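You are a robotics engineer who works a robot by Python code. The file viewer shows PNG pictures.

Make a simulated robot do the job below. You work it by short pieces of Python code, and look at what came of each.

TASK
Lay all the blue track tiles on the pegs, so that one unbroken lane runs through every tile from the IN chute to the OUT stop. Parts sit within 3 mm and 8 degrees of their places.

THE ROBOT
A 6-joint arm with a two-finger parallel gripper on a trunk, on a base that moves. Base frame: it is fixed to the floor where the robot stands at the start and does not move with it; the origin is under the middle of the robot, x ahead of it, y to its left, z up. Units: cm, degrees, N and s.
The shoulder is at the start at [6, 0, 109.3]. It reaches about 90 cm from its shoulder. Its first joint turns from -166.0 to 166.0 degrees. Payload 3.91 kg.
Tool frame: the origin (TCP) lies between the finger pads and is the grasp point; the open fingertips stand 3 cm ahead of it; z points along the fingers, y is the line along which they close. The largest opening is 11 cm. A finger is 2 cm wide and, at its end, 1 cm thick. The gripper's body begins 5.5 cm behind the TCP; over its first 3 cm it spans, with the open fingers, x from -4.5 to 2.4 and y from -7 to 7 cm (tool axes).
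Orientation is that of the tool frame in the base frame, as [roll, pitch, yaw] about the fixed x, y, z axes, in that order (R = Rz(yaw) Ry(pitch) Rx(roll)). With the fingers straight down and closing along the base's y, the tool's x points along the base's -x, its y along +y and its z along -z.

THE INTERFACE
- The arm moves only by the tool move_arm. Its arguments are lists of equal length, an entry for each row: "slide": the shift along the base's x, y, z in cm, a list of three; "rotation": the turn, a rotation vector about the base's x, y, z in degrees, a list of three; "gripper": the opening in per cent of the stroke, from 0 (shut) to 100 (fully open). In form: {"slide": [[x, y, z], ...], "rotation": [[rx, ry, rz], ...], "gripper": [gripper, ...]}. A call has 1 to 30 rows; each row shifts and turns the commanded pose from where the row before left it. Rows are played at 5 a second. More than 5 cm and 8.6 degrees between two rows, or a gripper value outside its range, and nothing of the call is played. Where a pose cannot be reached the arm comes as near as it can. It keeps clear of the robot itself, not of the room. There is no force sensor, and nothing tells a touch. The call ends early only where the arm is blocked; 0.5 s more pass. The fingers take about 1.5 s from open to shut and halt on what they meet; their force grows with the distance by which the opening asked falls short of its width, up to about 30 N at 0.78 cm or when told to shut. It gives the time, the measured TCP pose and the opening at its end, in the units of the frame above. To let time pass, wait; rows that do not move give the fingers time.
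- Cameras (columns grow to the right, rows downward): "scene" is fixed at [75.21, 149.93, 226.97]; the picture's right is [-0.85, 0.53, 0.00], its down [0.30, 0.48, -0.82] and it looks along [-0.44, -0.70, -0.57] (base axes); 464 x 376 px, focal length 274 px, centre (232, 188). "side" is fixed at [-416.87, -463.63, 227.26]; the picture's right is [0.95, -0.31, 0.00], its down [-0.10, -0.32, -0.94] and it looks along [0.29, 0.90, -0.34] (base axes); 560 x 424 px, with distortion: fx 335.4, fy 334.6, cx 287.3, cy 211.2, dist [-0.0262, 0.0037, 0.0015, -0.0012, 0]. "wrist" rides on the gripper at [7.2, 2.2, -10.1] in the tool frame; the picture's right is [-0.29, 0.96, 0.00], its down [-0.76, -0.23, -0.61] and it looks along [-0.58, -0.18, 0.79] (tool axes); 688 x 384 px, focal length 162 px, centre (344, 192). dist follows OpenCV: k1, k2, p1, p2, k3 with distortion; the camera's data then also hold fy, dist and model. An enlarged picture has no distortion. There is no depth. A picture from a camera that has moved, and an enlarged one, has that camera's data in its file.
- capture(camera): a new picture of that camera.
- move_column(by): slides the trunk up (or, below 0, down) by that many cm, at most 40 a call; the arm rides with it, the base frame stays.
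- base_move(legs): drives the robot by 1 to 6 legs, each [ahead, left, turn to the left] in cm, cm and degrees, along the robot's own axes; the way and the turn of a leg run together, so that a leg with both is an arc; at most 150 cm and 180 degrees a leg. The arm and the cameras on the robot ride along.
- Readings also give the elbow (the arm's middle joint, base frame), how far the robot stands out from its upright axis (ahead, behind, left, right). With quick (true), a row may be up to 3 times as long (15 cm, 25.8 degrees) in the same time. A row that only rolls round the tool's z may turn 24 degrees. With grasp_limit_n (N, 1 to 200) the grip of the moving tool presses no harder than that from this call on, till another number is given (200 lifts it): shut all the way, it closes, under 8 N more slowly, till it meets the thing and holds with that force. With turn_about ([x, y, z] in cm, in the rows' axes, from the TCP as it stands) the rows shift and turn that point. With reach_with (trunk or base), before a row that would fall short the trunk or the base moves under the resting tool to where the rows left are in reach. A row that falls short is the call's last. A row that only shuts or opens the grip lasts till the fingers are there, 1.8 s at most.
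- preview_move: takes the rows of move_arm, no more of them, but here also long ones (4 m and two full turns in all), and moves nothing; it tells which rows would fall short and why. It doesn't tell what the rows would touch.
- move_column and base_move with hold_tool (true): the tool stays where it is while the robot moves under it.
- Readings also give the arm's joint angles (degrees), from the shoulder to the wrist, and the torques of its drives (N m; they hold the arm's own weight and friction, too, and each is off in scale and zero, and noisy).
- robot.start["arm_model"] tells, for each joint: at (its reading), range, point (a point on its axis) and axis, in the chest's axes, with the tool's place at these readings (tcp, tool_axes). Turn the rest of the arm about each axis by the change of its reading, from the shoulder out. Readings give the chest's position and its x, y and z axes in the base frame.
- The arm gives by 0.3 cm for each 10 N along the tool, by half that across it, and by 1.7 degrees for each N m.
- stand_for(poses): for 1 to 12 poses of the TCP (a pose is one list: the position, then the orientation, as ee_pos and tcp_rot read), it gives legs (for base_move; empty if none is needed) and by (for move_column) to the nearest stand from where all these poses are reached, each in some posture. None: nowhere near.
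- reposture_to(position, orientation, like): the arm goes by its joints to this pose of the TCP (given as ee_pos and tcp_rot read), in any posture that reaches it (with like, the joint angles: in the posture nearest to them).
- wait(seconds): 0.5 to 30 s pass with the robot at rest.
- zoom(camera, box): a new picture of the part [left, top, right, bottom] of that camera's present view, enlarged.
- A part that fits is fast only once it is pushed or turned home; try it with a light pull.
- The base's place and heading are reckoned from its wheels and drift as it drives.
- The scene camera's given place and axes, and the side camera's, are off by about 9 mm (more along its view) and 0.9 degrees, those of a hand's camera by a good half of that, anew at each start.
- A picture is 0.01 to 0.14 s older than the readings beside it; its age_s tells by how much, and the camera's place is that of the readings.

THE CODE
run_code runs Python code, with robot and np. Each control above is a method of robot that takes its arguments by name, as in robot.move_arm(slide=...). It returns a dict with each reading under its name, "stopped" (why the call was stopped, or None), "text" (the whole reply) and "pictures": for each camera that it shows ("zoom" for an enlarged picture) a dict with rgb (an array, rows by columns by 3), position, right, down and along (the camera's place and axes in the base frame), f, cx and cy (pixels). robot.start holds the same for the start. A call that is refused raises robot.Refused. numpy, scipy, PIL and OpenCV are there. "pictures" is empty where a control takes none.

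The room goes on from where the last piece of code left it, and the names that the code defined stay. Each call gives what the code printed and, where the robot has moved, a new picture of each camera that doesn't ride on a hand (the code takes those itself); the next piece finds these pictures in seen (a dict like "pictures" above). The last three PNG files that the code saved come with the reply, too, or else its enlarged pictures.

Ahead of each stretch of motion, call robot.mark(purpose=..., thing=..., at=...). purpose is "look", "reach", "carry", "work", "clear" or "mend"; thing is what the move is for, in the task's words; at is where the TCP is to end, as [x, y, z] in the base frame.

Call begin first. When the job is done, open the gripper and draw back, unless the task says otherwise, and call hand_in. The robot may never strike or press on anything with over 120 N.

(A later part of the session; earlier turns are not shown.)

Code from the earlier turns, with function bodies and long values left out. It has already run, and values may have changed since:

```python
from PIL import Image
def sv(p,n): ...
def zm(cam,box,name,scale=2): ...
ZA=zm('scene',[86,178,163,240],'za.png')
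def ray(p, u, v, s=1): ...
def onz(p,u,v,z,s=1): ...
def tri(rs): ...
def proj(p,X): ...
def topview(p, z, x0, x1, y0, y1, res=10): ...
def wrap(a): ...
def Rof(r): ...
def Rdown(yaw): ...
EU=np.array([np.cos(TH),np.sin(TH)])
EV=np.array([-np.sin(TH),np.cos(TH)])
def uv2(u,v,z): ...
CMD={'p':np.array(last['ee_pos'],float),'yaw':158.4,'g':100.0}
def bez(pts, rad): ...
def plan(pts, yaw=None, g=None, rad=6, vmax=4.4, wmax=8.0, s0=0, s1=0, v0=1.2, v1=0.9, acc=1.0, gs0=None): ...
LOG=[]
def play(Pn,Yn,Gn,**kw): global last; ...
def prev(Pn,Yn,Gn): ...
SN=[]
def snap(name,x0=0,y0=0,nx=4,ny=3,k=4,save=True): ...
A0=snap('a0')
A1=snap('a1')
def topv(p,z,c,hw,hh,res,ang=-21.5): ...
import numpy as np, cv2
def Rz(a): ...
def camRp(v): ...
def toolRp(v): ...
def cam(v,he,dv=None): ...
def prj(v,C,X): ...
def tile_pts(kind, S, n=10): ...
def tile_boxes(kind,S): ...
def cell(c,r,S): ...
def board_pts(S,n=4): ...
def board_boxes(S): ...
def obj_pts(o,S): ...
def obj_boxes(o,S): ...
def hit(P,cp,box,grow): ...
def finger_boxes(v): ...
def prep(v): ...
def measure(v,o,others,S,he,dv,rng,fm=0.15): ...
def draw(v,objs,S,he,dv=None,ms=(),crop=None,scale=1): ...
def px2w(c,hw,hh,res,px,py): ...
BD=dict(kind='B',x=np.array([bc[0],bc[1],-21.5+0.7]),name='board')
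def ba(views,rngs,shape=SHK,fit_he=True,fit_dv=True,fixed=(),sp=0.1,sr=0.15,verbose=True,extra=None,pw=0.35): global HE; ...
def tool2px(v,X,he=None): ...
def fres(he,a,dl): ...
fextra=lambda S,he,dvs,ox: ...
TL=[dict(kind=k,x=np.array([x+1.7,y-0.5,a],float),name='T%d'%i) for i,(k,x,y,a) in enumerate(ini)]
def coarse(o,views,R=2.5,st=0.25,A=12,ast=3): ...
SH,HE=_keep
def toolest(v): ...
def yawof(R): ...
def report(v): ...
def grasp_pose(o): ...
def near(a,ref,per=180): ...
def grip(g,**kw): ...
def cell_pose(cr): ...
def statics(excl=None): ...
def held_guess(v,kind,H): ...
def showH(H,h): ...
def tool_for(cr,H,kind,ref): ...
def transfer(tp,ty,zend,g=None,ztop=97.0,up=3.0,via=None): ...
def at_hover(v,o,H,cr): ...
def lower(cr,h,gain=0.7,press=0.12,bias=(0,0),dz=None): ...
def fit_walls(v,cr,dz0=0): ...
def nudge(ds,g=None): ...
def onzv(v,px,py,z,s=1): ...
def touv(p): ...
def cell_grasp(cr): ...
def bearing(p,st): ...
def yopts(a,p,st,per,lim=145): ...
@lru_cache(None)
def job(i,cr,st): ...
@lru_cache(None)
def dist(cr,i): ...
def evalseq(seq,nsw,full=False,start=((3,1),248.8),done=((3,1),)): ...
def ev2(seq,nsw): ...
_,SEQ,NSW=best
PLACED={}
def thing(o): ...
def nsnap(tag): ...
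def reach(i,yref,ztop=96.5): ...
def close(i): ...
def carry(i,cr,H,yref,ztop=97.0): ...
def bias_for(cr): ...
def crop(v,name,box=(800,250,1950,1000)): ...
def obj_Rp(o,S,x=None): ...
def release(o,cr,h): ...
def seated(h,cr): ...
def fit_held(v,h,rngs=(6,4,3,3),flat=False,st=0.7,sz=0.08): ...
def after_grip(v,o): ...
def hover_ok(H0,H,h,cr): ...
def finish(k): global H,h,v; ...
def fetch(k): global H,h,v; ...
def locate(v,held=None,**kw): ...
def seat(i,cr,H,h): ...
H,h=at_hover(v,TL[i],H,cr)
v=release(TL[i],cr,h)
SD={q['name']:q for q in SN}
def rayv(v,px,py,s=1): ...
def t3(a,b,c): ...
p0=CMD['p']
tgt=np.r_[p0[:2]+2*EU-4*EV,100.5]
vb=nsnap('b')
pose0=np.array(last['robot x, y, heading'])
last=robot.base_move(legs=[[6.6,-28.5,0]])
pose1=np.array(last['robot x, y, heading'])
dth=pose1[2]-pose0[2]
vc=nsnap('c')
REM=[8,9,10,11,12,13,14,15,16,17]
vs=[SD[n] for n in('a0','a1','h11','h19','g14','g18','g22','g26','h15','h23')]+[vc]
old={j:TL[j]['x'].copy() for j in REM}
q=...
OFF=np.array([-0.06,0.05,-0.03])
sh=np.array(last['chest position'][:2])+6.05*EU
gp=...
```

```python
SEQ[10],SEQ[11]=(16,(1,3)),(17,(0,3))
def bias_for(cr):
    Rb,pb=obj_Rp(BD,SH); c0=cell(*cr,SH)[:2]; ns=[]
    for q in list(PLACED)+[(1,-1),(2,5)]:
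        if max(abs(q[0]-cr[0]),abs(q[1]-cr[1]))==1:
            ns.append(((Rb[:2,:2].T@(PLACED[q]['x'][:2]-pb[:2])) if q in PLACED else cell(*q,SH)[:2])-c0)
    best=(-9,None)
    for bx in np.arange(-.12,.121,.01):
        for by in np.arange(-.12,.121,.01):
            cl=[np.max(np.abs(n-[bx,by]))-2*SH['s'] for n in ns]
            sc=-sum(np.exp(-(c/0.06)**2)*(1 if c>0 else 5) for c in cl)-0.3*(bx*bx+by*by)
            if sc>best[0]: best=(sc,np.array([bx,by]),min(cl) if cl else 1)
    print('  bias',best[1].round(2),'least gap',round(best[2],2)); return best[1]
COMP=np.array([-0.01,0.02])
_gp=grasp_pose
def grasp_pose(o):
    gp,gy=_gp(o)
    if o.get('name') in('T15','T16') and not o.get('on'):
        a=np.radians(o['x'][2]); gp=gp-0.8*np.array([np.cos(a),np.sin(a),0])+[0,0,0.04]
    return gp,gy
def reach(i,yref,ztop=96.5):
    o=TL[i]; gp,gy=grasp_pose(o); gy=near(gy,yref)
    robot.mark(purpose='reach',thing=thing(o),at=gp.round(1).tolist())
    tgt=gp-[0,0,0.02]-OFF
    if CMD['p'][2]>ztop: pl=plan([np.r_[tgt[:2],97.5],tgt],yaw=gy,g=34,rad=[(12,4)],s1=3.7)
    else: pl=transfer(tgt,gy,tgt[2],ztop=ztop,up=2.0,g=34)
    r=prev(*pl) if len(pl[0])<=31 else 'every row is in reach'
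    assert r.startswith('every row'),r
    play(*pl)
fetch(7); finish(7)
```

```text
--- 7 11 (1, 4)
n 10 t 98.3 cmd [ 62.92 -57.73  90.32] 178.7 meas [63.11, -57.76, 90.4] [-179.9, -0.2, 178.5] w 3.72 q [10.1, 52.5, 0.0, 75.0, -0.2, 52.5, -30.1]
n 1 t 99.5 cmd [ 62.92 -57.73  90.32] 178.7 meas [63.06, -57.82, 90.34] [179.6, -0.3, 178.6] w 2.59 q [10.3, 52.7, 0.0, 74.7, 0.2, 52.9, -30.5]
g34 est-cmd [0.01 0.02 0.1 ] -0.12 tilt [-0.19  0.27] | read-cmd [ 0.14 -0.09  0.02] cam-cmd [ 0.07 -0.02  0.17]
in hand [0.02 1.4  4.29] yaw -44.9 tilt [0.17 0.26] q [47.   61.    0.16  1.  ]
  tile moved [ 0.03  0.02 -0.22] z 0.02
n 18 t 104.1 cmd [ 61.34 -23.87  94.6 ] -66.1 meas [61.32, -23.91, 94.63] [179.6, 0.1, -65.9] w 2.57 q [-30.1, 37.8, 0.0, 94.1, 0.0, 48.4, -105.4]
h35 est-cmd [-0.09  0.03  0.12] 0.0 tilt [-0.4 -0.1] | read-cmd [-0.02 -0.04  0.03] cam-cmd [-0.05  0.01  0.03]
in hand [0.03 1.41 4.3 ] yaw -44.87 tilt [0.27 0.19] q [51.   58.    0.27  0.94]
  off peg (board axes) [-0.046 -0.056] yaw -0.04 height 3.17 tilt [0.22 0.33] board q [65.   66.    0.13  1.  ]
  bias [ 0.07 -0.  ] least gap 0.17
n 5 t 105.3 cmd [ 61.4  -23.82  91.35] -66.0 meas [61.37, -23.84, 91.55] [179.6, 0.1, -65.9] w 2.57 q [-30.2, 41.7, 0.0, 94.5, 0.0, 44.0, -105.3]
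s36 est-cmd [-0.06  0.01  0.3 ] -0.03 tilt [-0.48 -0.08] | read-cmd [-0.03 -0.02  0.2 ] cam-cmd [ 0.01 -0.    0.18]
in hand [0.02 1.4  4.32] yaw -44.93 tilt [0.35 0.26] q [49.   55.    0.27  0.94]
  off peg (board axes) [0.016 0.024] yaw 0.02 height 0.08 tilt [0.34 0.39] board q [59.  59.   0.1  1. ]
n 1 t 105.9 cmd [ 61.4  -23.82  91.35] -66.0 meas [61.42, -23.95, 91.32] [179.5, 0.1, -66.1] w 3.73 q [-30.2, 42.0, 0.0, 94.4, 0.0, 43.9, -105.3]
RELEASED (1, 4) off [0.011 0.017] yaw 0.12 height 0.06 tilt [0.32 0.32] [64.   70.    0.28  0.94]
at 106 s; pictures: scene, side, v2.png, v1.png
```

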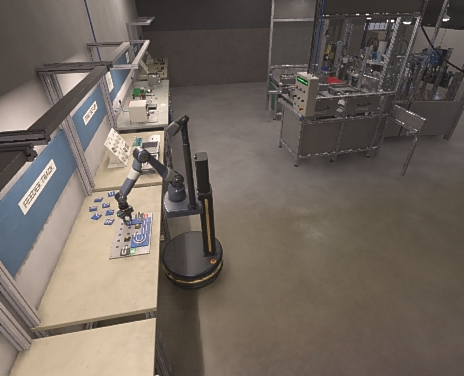

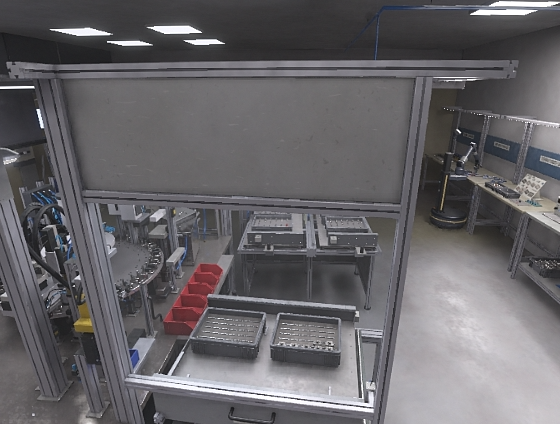

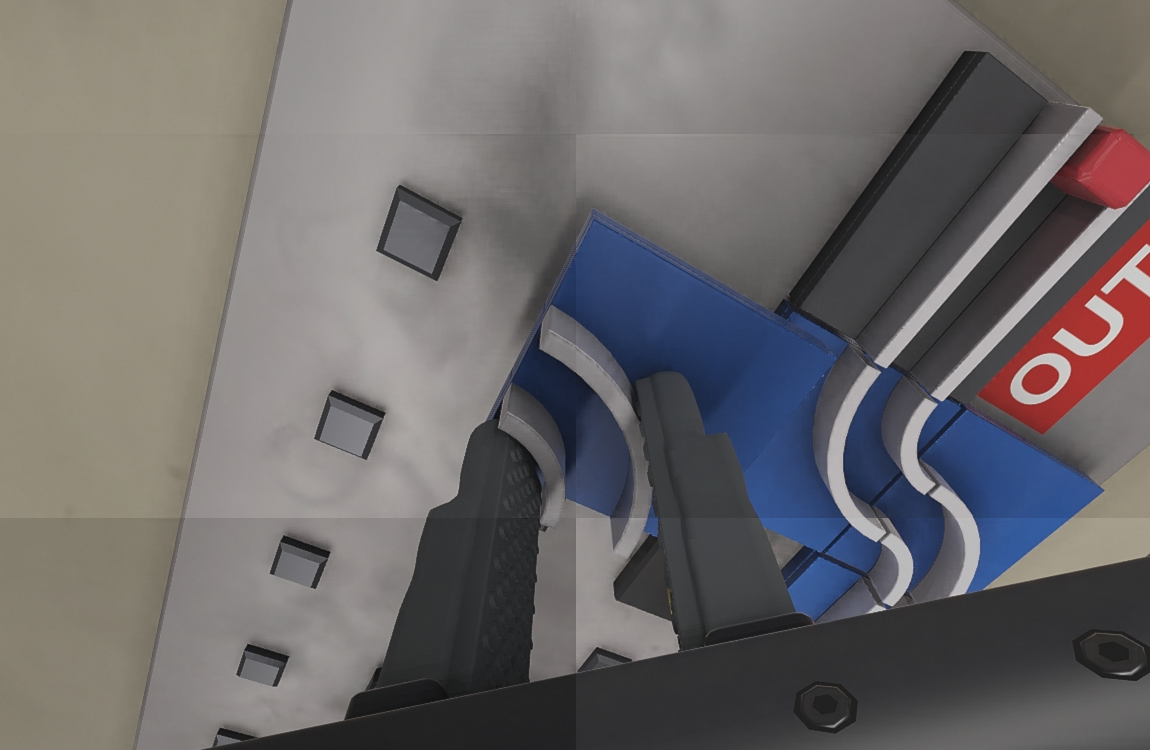

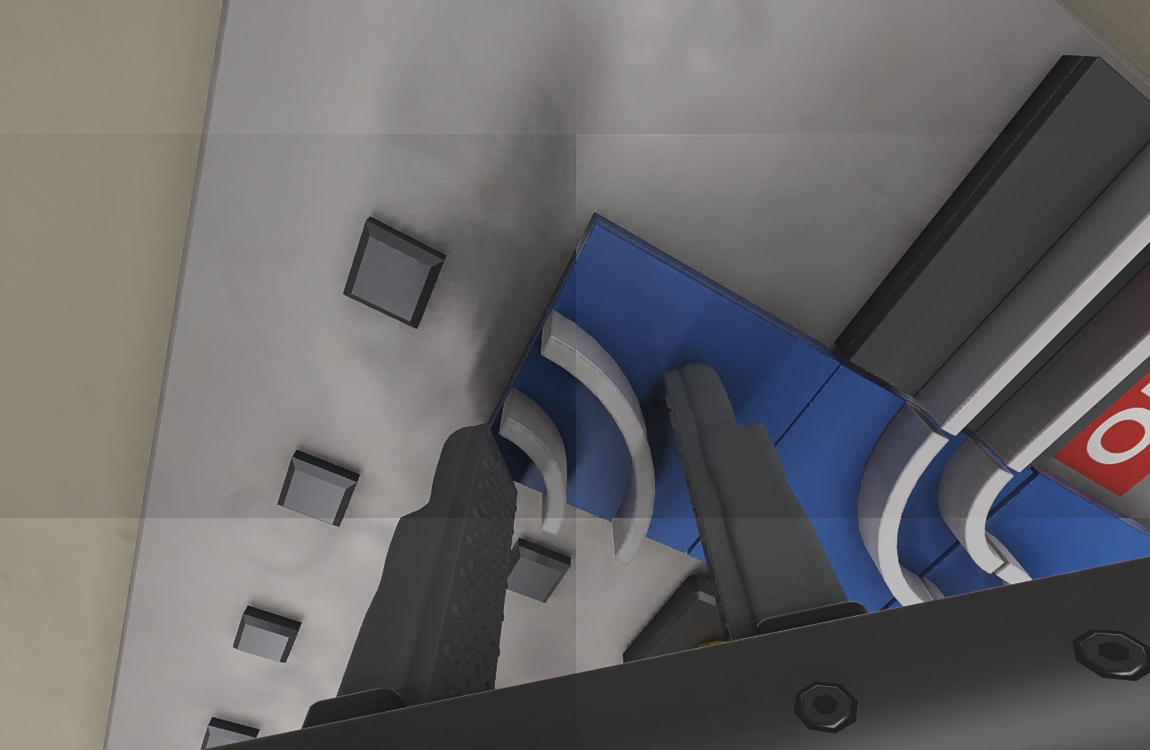

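```python
OFF=np.array([-0.05,0.03,0.04]); fetch(8); finish(8); crop(v,'v0.png'); fetch(9); finish(9)
```

```text
--- 8 12 (0, 4)
n 14 t 109.9 cmd [ 55.31 -64.41  90.25] -100.4 meas [55.52, -64.41, 90.06] [179.9, -0.2, -100.2] w 3.73 q [21.3, 50.4, 0.0, 79.9, -0.2, 49.7, -122.6]
n 1 t 110.6 cmd [ 55.31 -64.41  90.25] -100.4 meas [55.44, -64.36, 90.26] [179.8, -0.2, -100.2] w 2.58 q [21.3, 50.3, 0.0, 79.9, -0.2, 49.9, -122.6]
g38 est-cmd [-0.05  0.15  0.08] 0.27 tilt [-0.2  -0.01] | read-cmd [0.13 0.05 0.01] cam-cmd [0.12 0.1  0.02]
in hand [ 0.11 -1.4   4.21] yaw 136.1 tilt [0.02 0.18] q [57.   58.    0.19  1.  ]
  tile moved [-0.01  0.01 -0.83] z 0.0
n 14 t 114.4 cmd [ 65.16 -25.29  94.52] -155.1 meas [65.39, -25.16, 94.44] [-180.0, -0.1, -155.1] w 2.58 q [-27.7, 42.1, 0.0, 86.3, 0.0, 51.6, -18.7]
h39 est-cmd [0.08 0.06 0.01] -0.1 tilt [-0.1   0.02] | read-cmd [ 0.23  0.13 -0.08] cam-cmd [ 0.25 -0.01 -0.09]
in hand [ 0.1  -1.4   4.23] yaw 135.99 tilt [-0.07  0.12] q [56.   61.    0.28  0.93]
  off peg (board axes) [0.103 0.072] yaw 0.01 height 3.04 tilt [-0.12  0.12] board q [52.   56.    0.4   0.96]
  bias [ 0.06 -0.  ] least gap 0.17
n 5 t 115.8 cmd [ 65.03 -25.3   91.4 ] -155.1 meas [65.12, -25.27, 91.43] [-180.0, -0.1, -155.1] w 2.58 q [-27.8, 45.3, 0.0, 87.2, 0.0, 47.5, -18.6]
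s40 est-cmd [0.04 0.02 0.14] -0.09 tilt [-0.16  0.02] | read-cmd [0.09 0.03 0.03] cam-cmd [ 0.1  -0.02  0.11]
in hand [ 0.1  -1.4   4.22] yaw 135.96 tilt [-0.09  0.16] q [48.   60.    0.18  0.92]
  off peg (board axes) [-0.029 -0.036] yaw 0.04 height 0.06 tilt [-0.17  0.17] board q [55.   59.    0.53  0.91]
n 1 t 116.4 cmd [ 65.03 -25.3   91.4 ] -155.1 meas [65.25, -25.31, 91.38] [-180.0, -0.2, -155.1] w 3.78 q [-27.7, 45.5, 0.0, 87.1, 0.0, 47.5, -18.7]
RELEASED (0, 4) off [-0.029 -0.035] yaw 0.04 height 0.06 tilt [-0.23  0.17] [67.   77.    0.15  0.97]
--- 9 9 (2, 2)
n 8 t 118.4 cmd [ 73.37 -33.8   90.25] -170.8 meas [73.57, -33.75, 90.28] [-179.9, -0.3, -170.4] w 3.78 q [-18.0, 56.0, 0.0, 68.0, -0.2, 56.1, -13.0]
n 1 t 119.5 cmd [ 73.37 -33.8   90.25] -170.8 meas [73.64, -33.86, 90.21] [179.9, -0.1, -170.9] w 2.6 q [-17.8, 56.0, 0.0, 67.9, 0.2, 56.1, -12.9]
g42 est-cmd [ 0.07 -0.05  0.08] -0.12 tilt [-0.13  0.17] | read-cmd [ 0.27 -0.06 -0.04] cam-cmd [ 0.15 -0.06  0.05]
in hand [ 0.07 -1.41  4.21] yaw 135.65 tilt [0.05 0.2 ] q [56.   62.    0.17  0.93]
  tile moved [ 0.04 -0.11 -0.77] z 0.01
n 13 t 122.7 cmd [ 60.1  -10.57  94.52] 114.5 meas [60.35, -10.58, 94.31] [179.8, -0.2, 114.7] w 2.57 q [-46.9, 41.1, 0.0, 88.5, 0.1, 50.2, 90.5]
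h43 est-cmd [ 0.06 -0.13 -0.04] 0.26 tilt [0.33 0.21] | read-cmd [ 0.25 -0.01 -0.21] cam-cmd [ 0.11 -0.13 -0.14]
in hand [ 0.09 -1.39  4.19] yaw 135.62 tilt [-0.2   0.09] q [50.   57.    0.25  0.94]
  off peg (board axes) [ 0.181 -0.07 ] yaw 0.28 height 3.02 tilt [ 0.36 -0.17] board q [62.   62.    0.34  0.94]
  bias [ 0.09 -0.1 ] least gap 0.16
n 5 t 123.9 cmd [ 59.96 -10.42  91.42] 114.3 meas [60.19, -10.23, 92.1] [-179.8, -0.3, 114.3] w 2.65 q [-47.3, 44.1, 0.0, 88.6, 0.4, 47.6, 91.1]
s44 est-cmd [ 0.08 -0.    0.65] 0.02 tilt [-0.17  0.14] | read-cmd [0.23 0.19 0.68] cam-cmd [ 0.12 -0.07  0.54]
in hand [ 0.12 -1.42  4.18] yaw 134.49 tilt [-0.26  0.11] q [36.   60.    0.6   0.61]
  off peg (board axes) [-0.119  0.142] yaw 0.95 height 0.63 tilt [0.33 0.38] board q [64.   64.    0.18  1.  ]
Traceback (most recent call last):
  File "code50", line 1, in <module>
    OFF=np.array([-0.05,0.03,0.04]); fetch(8); finish(8); crop(v,'v0.png'); fetch(9); finish(9)
                                                                                      ~~~~~~^^^
  File "code36", line 7, in finish
    i,cr=SEQ[k]; v,H,h=seat(i,cr,H,h); crop(v,'v1.png'); assert seated(h,cr),'not seated'
                                                                ~~~~~~^^^^^^
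AssertionError: not seated
at 124 s; pictures: scene, side, v0.png, v2.png, v1.png
```

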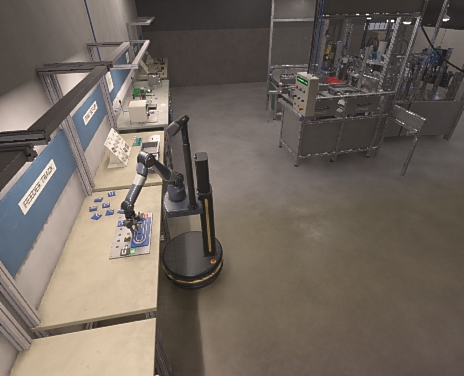

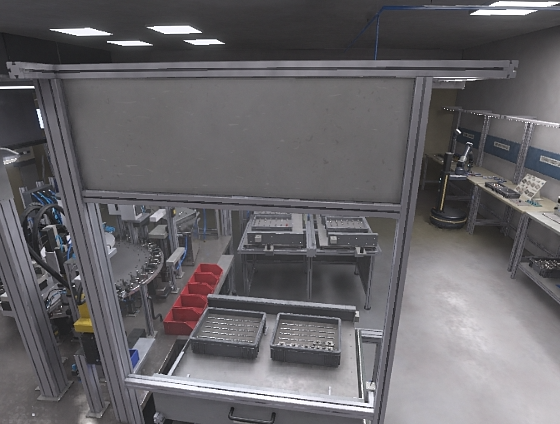

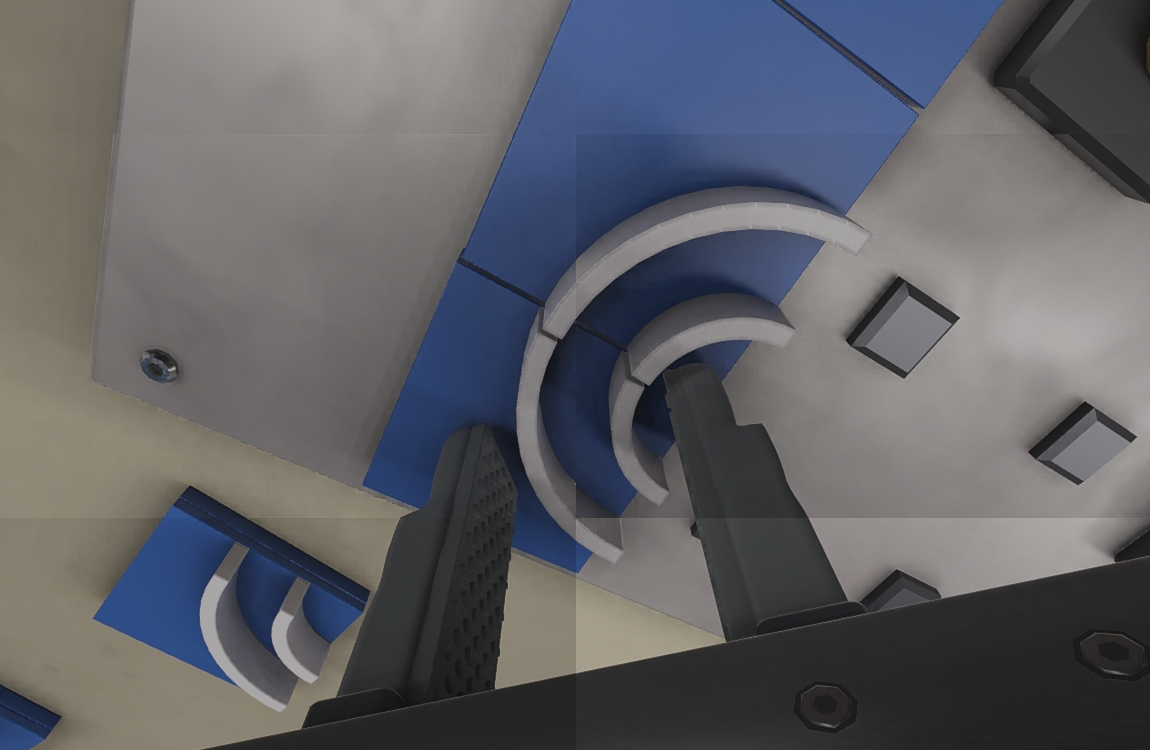

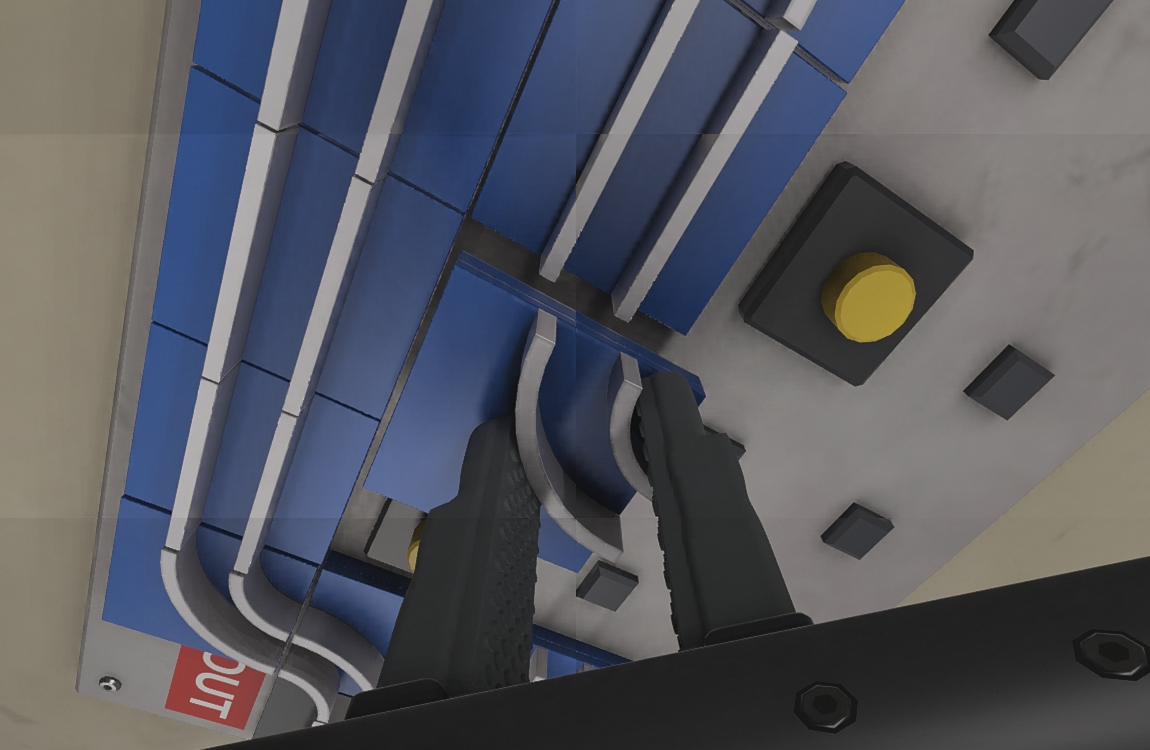

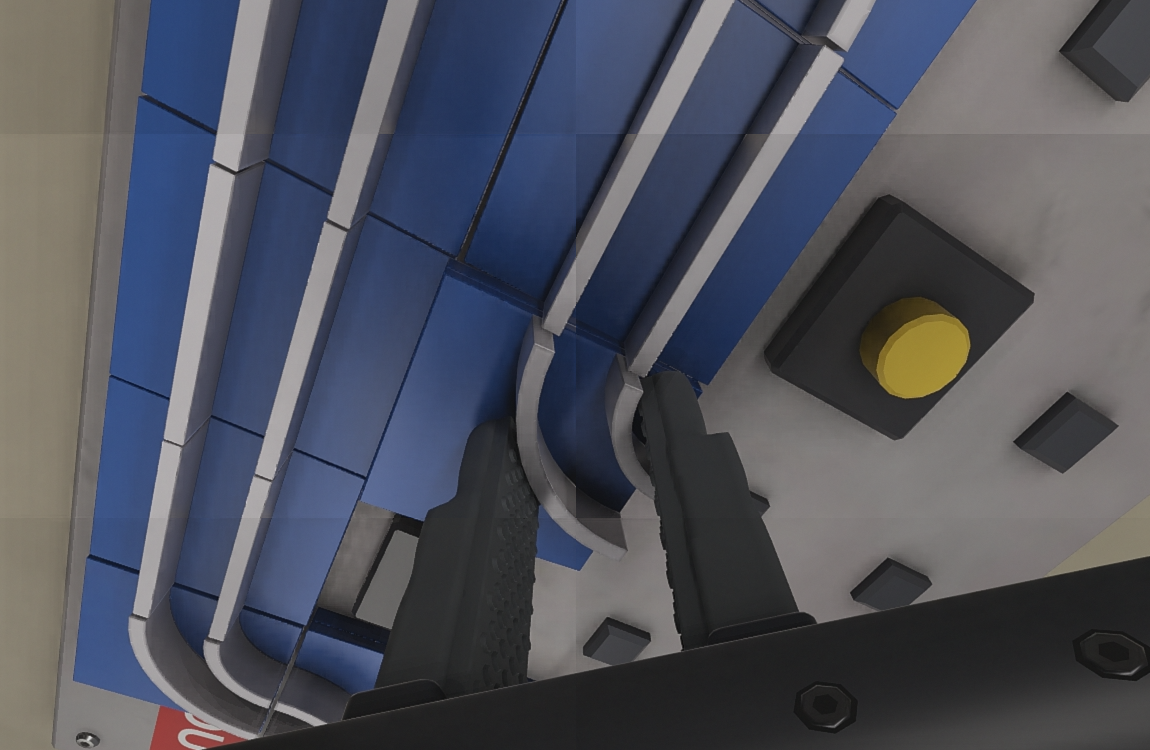

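```python
i,cr=SEQ[9]
hh=dict(h,x=h['x'].copy())
for _ in range(2): Hn=fit_held(v,hh,(12,8,5,3),st=5,sz=0.5)
def corners(hh,cr):
    p,a=cell_pose(cr); Ro,po=obj_Rp(hh,SH); Rb,pb=obj_Rp(BD,SH)
    print('centre',np.round(Rb.T@(po-p),2),'yaw',round(near(hh['x'][2]-a,0),2))
    for sx in(-1,1):
        for sy in(-1,1): print(np.round(Rb.T@(po+Ro@np.array([sx*SH['s'],sy*SH['s'],0])-p),2))
showH(Hn,hh); corners(hh,cr); print(last['joint torques'],LOG[-2]['joint torques'])
Image.fromarray(draw(v,[hh],SH,HE,v['dv'],crop=(1100,430,1650,900),scale=2.2)).save('v2.png')
for l in LOG[-4:]: print(l['ee_pos'],l['chest position'],l['robot x, y, heading'],l['joint angles'])
```

```text
in hand [ 0.08 -1.49  4.07] yaw 134.27 tilt [-3.23  3.2 ] q [44.   59.    0.23  0.95]
centre [-0.15  0.06  0.74] yaw 1.17
[-3.01 -2.94  0.98]
[-3.13  2.94  1.  ]
[ 2.84 -2.82  0.49]
[2.72 3.06 0.51]
[-0.51, -9.89, 0.8, -1.12, 0.32, -0.15, 0.29] [0.18, -15.19, 0.73, -4.93, 0.07, 0.06, 0.2]
[73.57, -33.75, 90.28] [13.45, -28.07, 109.36] [13.25, -28.15, -21.4] [-18.0, 56.0, 0.0, 68.0, -0.2, 56.1, -13.0]
[73.64, -33.86, 90.21] [13.45, -28.07, 109.36] [13.25, -28.15, -21.4] [-17.8, 56.0, 0.0, 67.9, 0.2, 56.1, -12.9]
[60.35, -10.58, 94.31] [13.41, -28.01, 109.36] [13.25, -28.15, -21.4] [-46.9, 41.1, 0.0, 88.5, 0.1, 50.2, 90.5]
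[60.19, -10.23, 92.1] [13.39, -28.05, 109.38] [13.25, -28.15, -21.4] [-47.3, 44.1, 0.0, 88.6, 0.4, 47.6, 91.1]
at 124 s; pictures: v2.png
```

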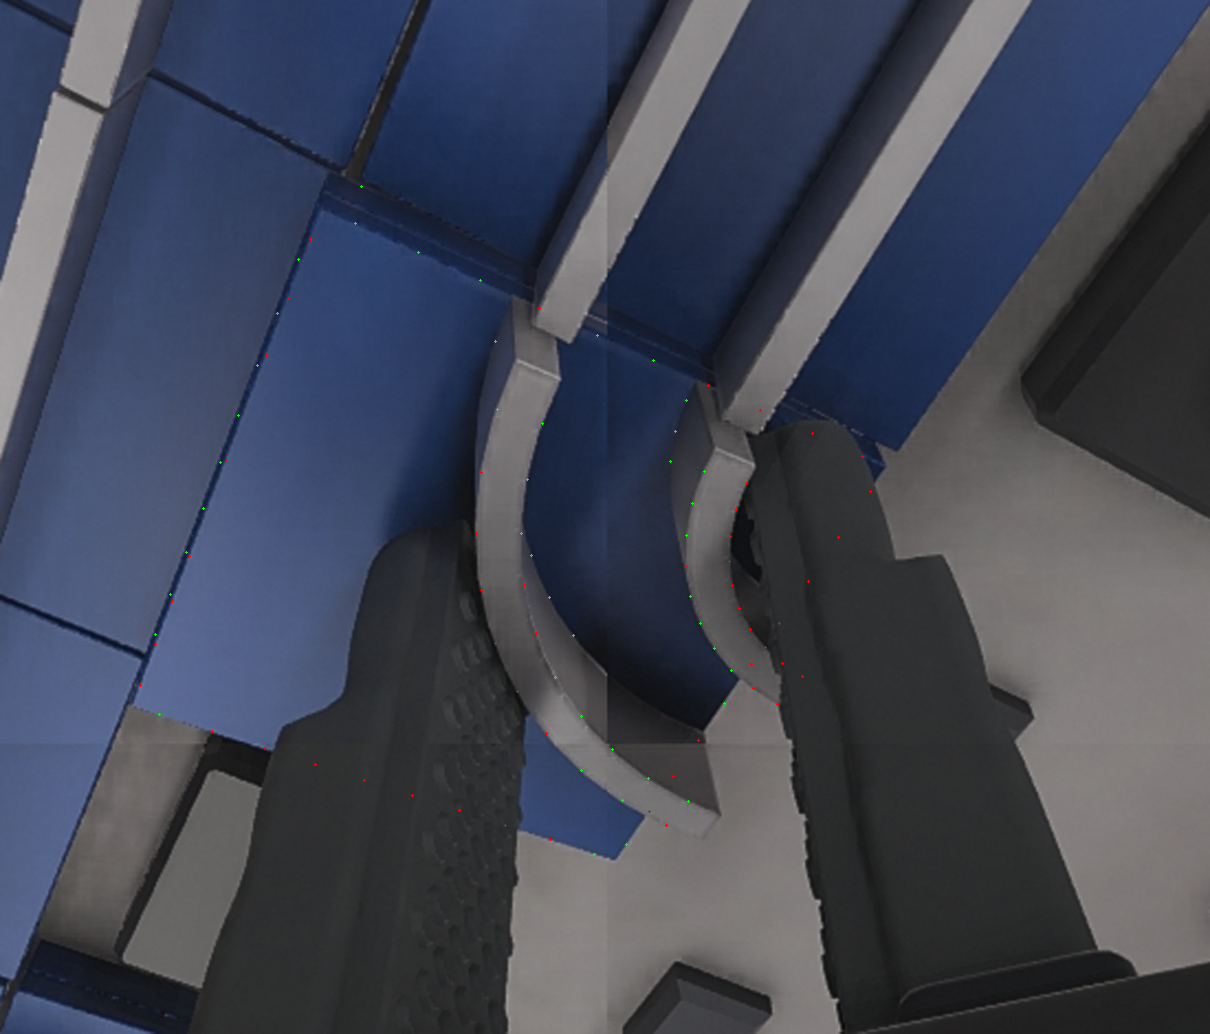

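```python
robot.mark(purpose='mend',thing=thing(TL[i]),at=CMD['p'].round(1).tolist())
Rb,pb=obj_Rp(BD,SH); d=Rb@np.array([0.2,-0.2,0])
nudge([[0,0,0.7],d+[0,0,0.6]])
v=nsnap('m'); vh=[q for q in SN if q['name']=='h43'][0]; H=fit_held(vh,vh['held'],(3,))
v['dv']=np.zeros(6); v['held']=held_guess(v,'C',H); H=fit_held(v,v['held'],(12,8,5,3),st=3,sz=0.3)
H,h=at_hover(v,TL[i],H,cr); corners(h,cr)
Image.fromarray(draw(v,[h],SH,HE,v['dv'],crop=(1100,430,1650,900),scale=2.2)).save('v2.png')
```

```text
n 2 t 124.8 cmd [ 60.07 -10.68  92.72] 114.3 meas [60.19, -10.72, 92.78] [179.7, -0.1, 114.1] w 2.61 q [-46.9, 42.8, 0.0, 89.0, 0.1, 47.9, 91.1]
m45 est-cmd [-0.07 -0.03  0.02] 0.0 tilt [0.28 0.14] | read-cmd [ 0.12 -0.04  0.06] cam-cmd [0.05 0.02 0.02]
in hand [ 0.1  -1.45  4.1 ] yaw 134.69 tilt [-2.74  1.64] q [52.   61.    0.24  0.94]
  off peg (board axes) [-0.023 -0.162] yaw 0.72 height 1.38 tilt [1.97 2.35] board q [69.   69.    0.21  1.  ]
centre [-0.02 -0.16  1.38] yaw 0.72
[-2.92 -3.14  1.48]
[-2.99  2.74  1.58]
[ 2.95 -3.06  1.18]
[2.88 2.81 1.28]
at 125 s; pictures: scene, side, v2.png
```

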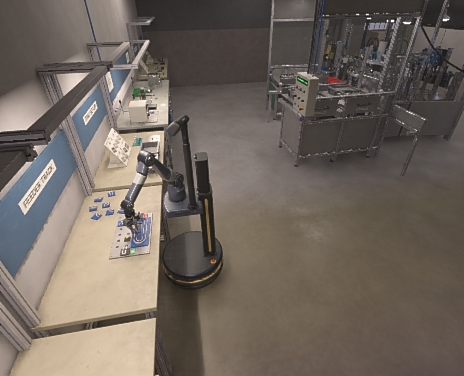

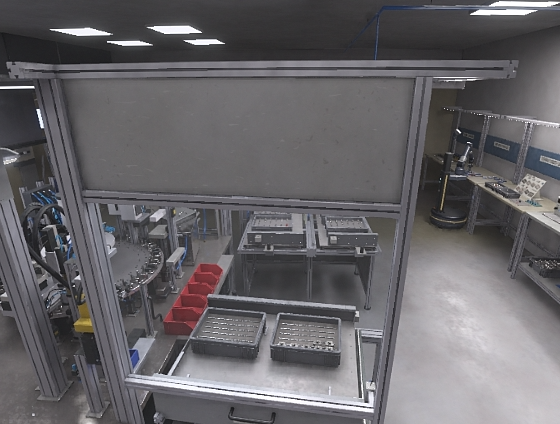

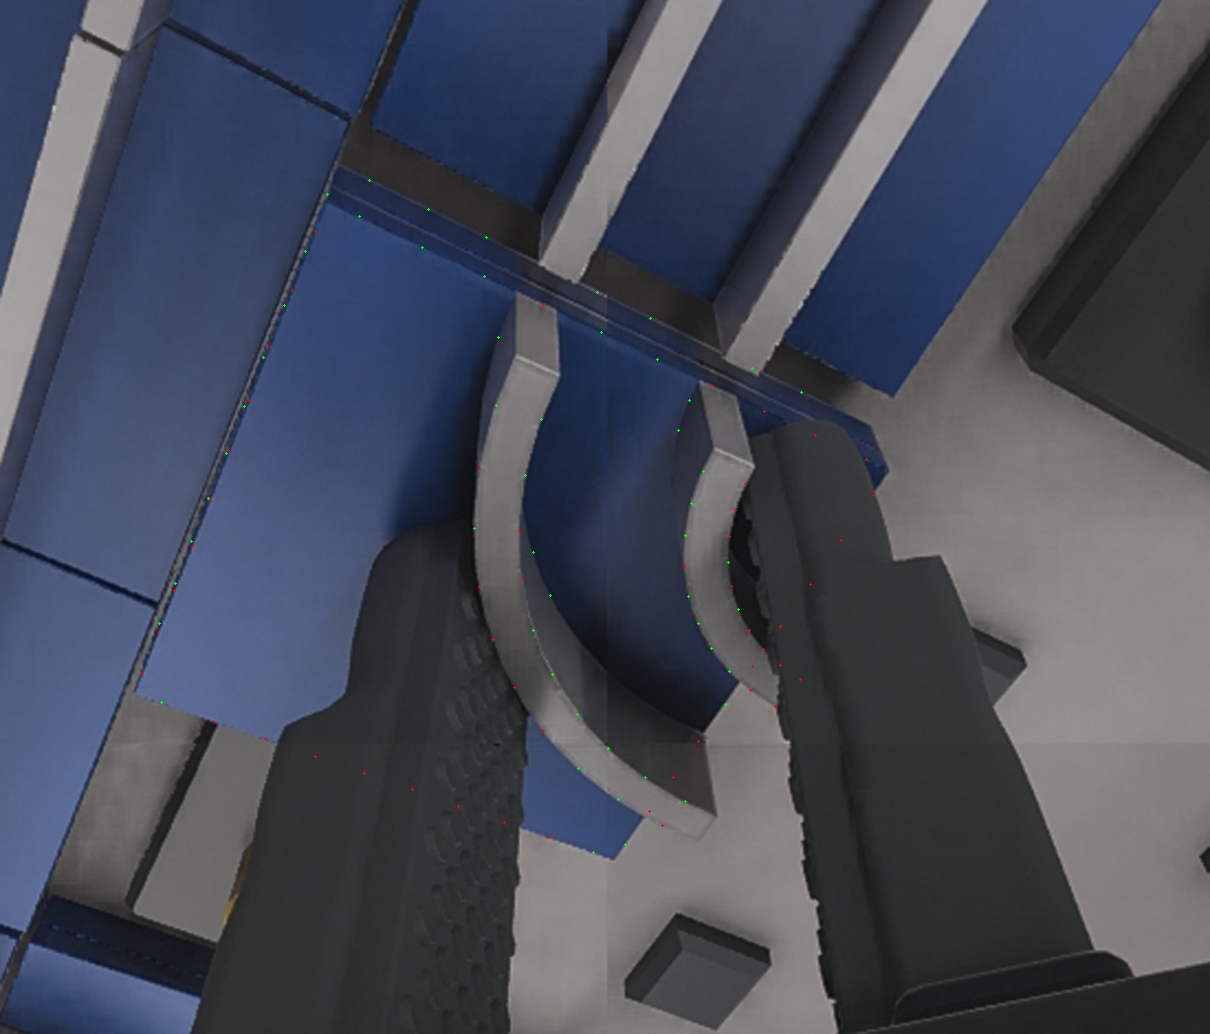

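```python
def lower2(v,cr,h,bias,hs,bs,gain=1.0):
    p,a=cell_pose(cr); Rb,_=obj_Rp(BD,SH); ey=near(h['x'][2]-a,0,90)*0.85
    R,pt=toolest(v); arm=np.r_[h['x'][:2]-pt[:2],0]
    e=gain*np.r_[h['x'][:2]-p[:2],0]+Rz(-ey)@arm-arm
    P0=CMD['p']; H0_=h['x'][3]-p[2]; b=Rb@np.r_[bias,0]
    Pn=np.vstack([P0]+[P0-e+b*k+[0,0,hh_-H0_] for hh_,k in zip(hs,bs)]); n=len(Pn)
    play(Pn,np.array([CMD['yaw']]+[CMD['yaw']-ey]*(n-1)),np.array([CMD['g']]*n))
lower2(v,cr,h,(0.22,-0.18),[1.35,1.0,0.72,0.52,0.2,-0.2],[1,1,0.9,0.05,0,0])
v=nsnap('s'); v['dv']=np.zeros(6); v['held']=held_guess(v,'C',H); H=fit_held(v,v['held'],(12,8,5,3),st=3,sz=0.3)
H,h=at_hover(v,TL[i],H,cr); corners(h,cr); crop(v,'v1.png')
```

```text
n 6 t 126.4 cmd [ 60.16 -10.55  91.14] 113.7 meas [60.14, -10.4, 91.52] [179.8, -0.1, 113.7] w 2.59 q [-47.1, 44.6, 0.0, 89.0, 0.0, 46.2, 91.9]
s46 est-cmd [-0.09 -0.01  0.31] 0.1 tilt [0.21 0.07] | read-cmd [-0.02  0.15  0.38] cam-cmd [-0.13 -0.    0.3 ]
in hand [ 0.08 -1.41  4.08] yaw 135.23 tilt [-1.01  0.58] q [43.   60.    0.18  0.95]
  off peg (board axes) [0.013 0.01 ] yaw -0.32 height 0.11 tilt [0.77 0.73] board q [64.   64.    0.14  1.  ]
centre [0.01 0.01 0.11] yaw -0.32
[-2.94 -2.91  0.14]
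[-2.91  2.96  0.18]
[ 2.93 -2.94  0.04]
[2.97 2.93 0.09]
at 126 s; pictures: scene, side, v1.png
```

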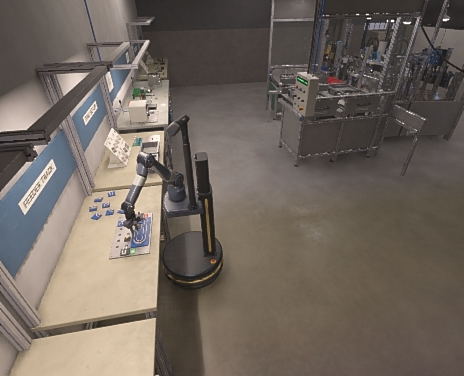

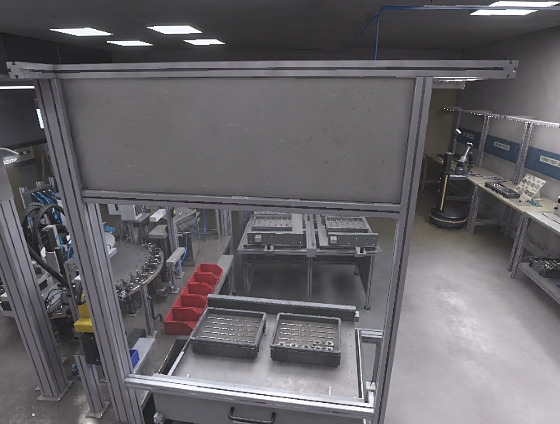

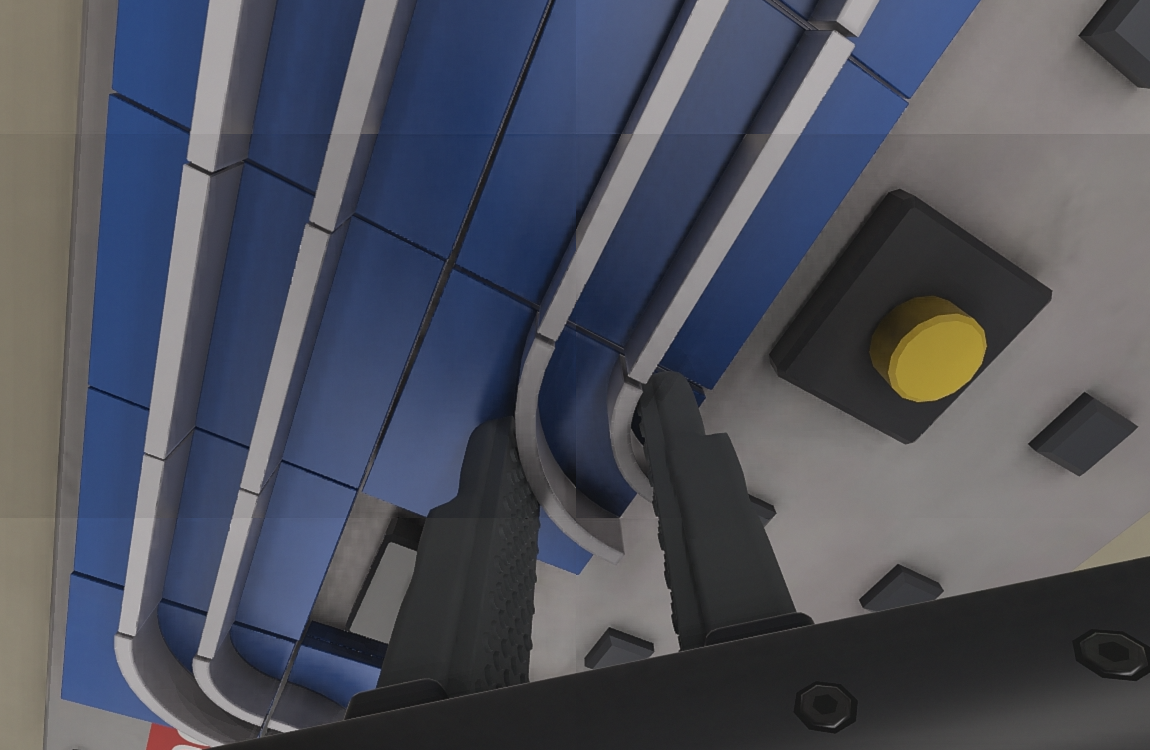

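```python
v=release(TL[i],cr,h)
def bias_for(cr):
    Rb,pb=obj_Rp(BD,SH); c0=cell(*cr,SH)[:2]; ns=[]
    for q in list(PLACED)+[(1,-1),(2,5)]:
        if max(abs(q[0]-cr[0]),abs(q[1]-cr[1]))==1:
            ns.append(((Rb[:2,:2].T@(PLACED[q]['x'][:2]-pb[:2])) if q in PLACED else cell(*q,SH)[:2])-c0)
    best=(-99,None)
    for bx in np.arange(-.22,.221,.01):
        for by in np.arange(-.22,.221,.01):
            cl=[np.max(np.abs(n-[bx,by]))-2*SH['s'] for n in ns]
            sc=-sum(np.exp(-(c/0.16)**2) if c>0 else 5 for c in cl)-0.3*(bx*bx+by*by)
            if sc>best[0]: best=(sc,np.array([bx,by]),min(cl) if cl else 1)
    print('  bias',best[1].round(2),'least gap',round(best[2],2)); return best[1]
def seat(i,cr,H,h):
    Ht=h['x'][3]-SH['zb']
    lower2(v,cr,h,bias_for(cr),[Ht-0.45,1.7,1.12,0.78,0.56,0.2,-0.1],[1,1,1,0.9,0.05,0,0],gain=0.9)
    vv=nsnap('s'); H,h=at_hover(vv,TL[i],H,cr); return vv,H,h
OFF=np.array([0.0,0.0,0.02])
fetch(10); finish(10)
```

```text
n 1 t 127.0 cmd [ 60.16 -10.55  91.14] 113.7 meas [59.9, -10.56, 91.24] [179.8, 0.0, 113.7] w 3.8 q [-47.2, 44.8, 0.0, 89.1, -0.1, 46.0, 91.9]
RELEASED (2, 2) off [0.004 0.016] yaw -0.27 height 0.09 tilt [0.63 0.44] [61.   78.    0.42  0.92]
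--- 10 16 (1, 3)
n 19 t 132.0 cmd [ 74.48 -69.32  90.31] 150.5 meas [74.49, -69.24, 90.24] [179.7, 0.0, 150.3] w 3.8 q [13.6, 78.4, 0.0, 21.3, 0.3, 80.2, -5.5]
n 1 t 133.0 cmd [ 74.48 -69.32  90.31] 150.5 meas [74.52, -69.21, 90.27] [179.8, -0.1, 150.3] w 2.25 q [13.5, 78.5, 0.0, 21.0, 0.3, 80.5, -5.4]
g48 est-cmd [-0.2   0.08  0.1 ] -0.24 tilt [0.14 0.23] | read-cmd [ 0.04  0.11 -0.04] cam-cmd [-0.08  0.11 -0.04]
in hand [-1.02 -0.01  4.29] yaw -179.97 tilt [0.   0.26] q [45.   53.    0.15  1.  ]
  tile moved [-0.   -0.02 -0.27] z 0.02
n 16 t 137.4 cmd [ 62.54 -17.87  94.6 ] 68.9 meas [62.72, -17.86, 94.77] [179.8, -0.1, 69.1] w 2.25 q [-37.6, 40.2, 0.0, 89.2, -0.1, 50.2, 127.0]
h49 est-cmd [-0.07  0.11  0.19] 0.17 tilt [ 0.47 -0.01] | read-cmd [0.18 0.01 0.17] cam-cmd [-0.04  0.18  0.1 ]
in hand [-1.01 -0.01  4.28] yaw -179.94 tilt [-0.29  0.39] q [42.   52.    0.19  1.  ]
  off peg (board axes) [-0.069  0.098] yaw 0.14 height 3.25 tilt [ 0.4  -0.21] board q [48.   48.    0.28  1.  ]
  bias [0.22 0.22] least gap 0.32
n 7 t 138.9 cmd [ 62.57 -17.98  91.25] 68.8 meas [62.63, -17.86, 91.5] [179.8, 0.0, 68.7] w 2.25 q [-37.5, 44.0, 0.0, 89.8, -0.1, 45.9, 127.3]
s50 est-cmd [-0.08  0.12  0.35] -0.05 tilt [ 0.36 -0.04] | read-cmd [0.06 0.12 0.25] cam-cmd [-0.01  0.24  0.21]
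in hand [-1.01 -0.01  4.27] yaw -179.89 tilt [-0.3   0.38] q [51.   52.    0.19  0.96]
  off peg (board axes) [-0.032  0.011] yaw -0.25 height 0.07 tilt [ 0.38 -0.11] board q [48.   48.    0.46  0.96]
n 1 t 139.5 cmd [ 62.57 -17.98  91.25] 68.8 meas [62.62, -17.82, 91.33] [179.8, 0.0, 68.7] w 3.72 q [-37.5, 44.3, 0.0, 89.7, -0.1, 45.8, 127.3]
RELEASED (1, 3) off [-0.024  0.017] yaw -0.21 height 0.07 tilt [0.42 0.  ] [62.   65.    0.28  0.97]
at 140 s; pictures: scene, side, v2.png, v1.png
```

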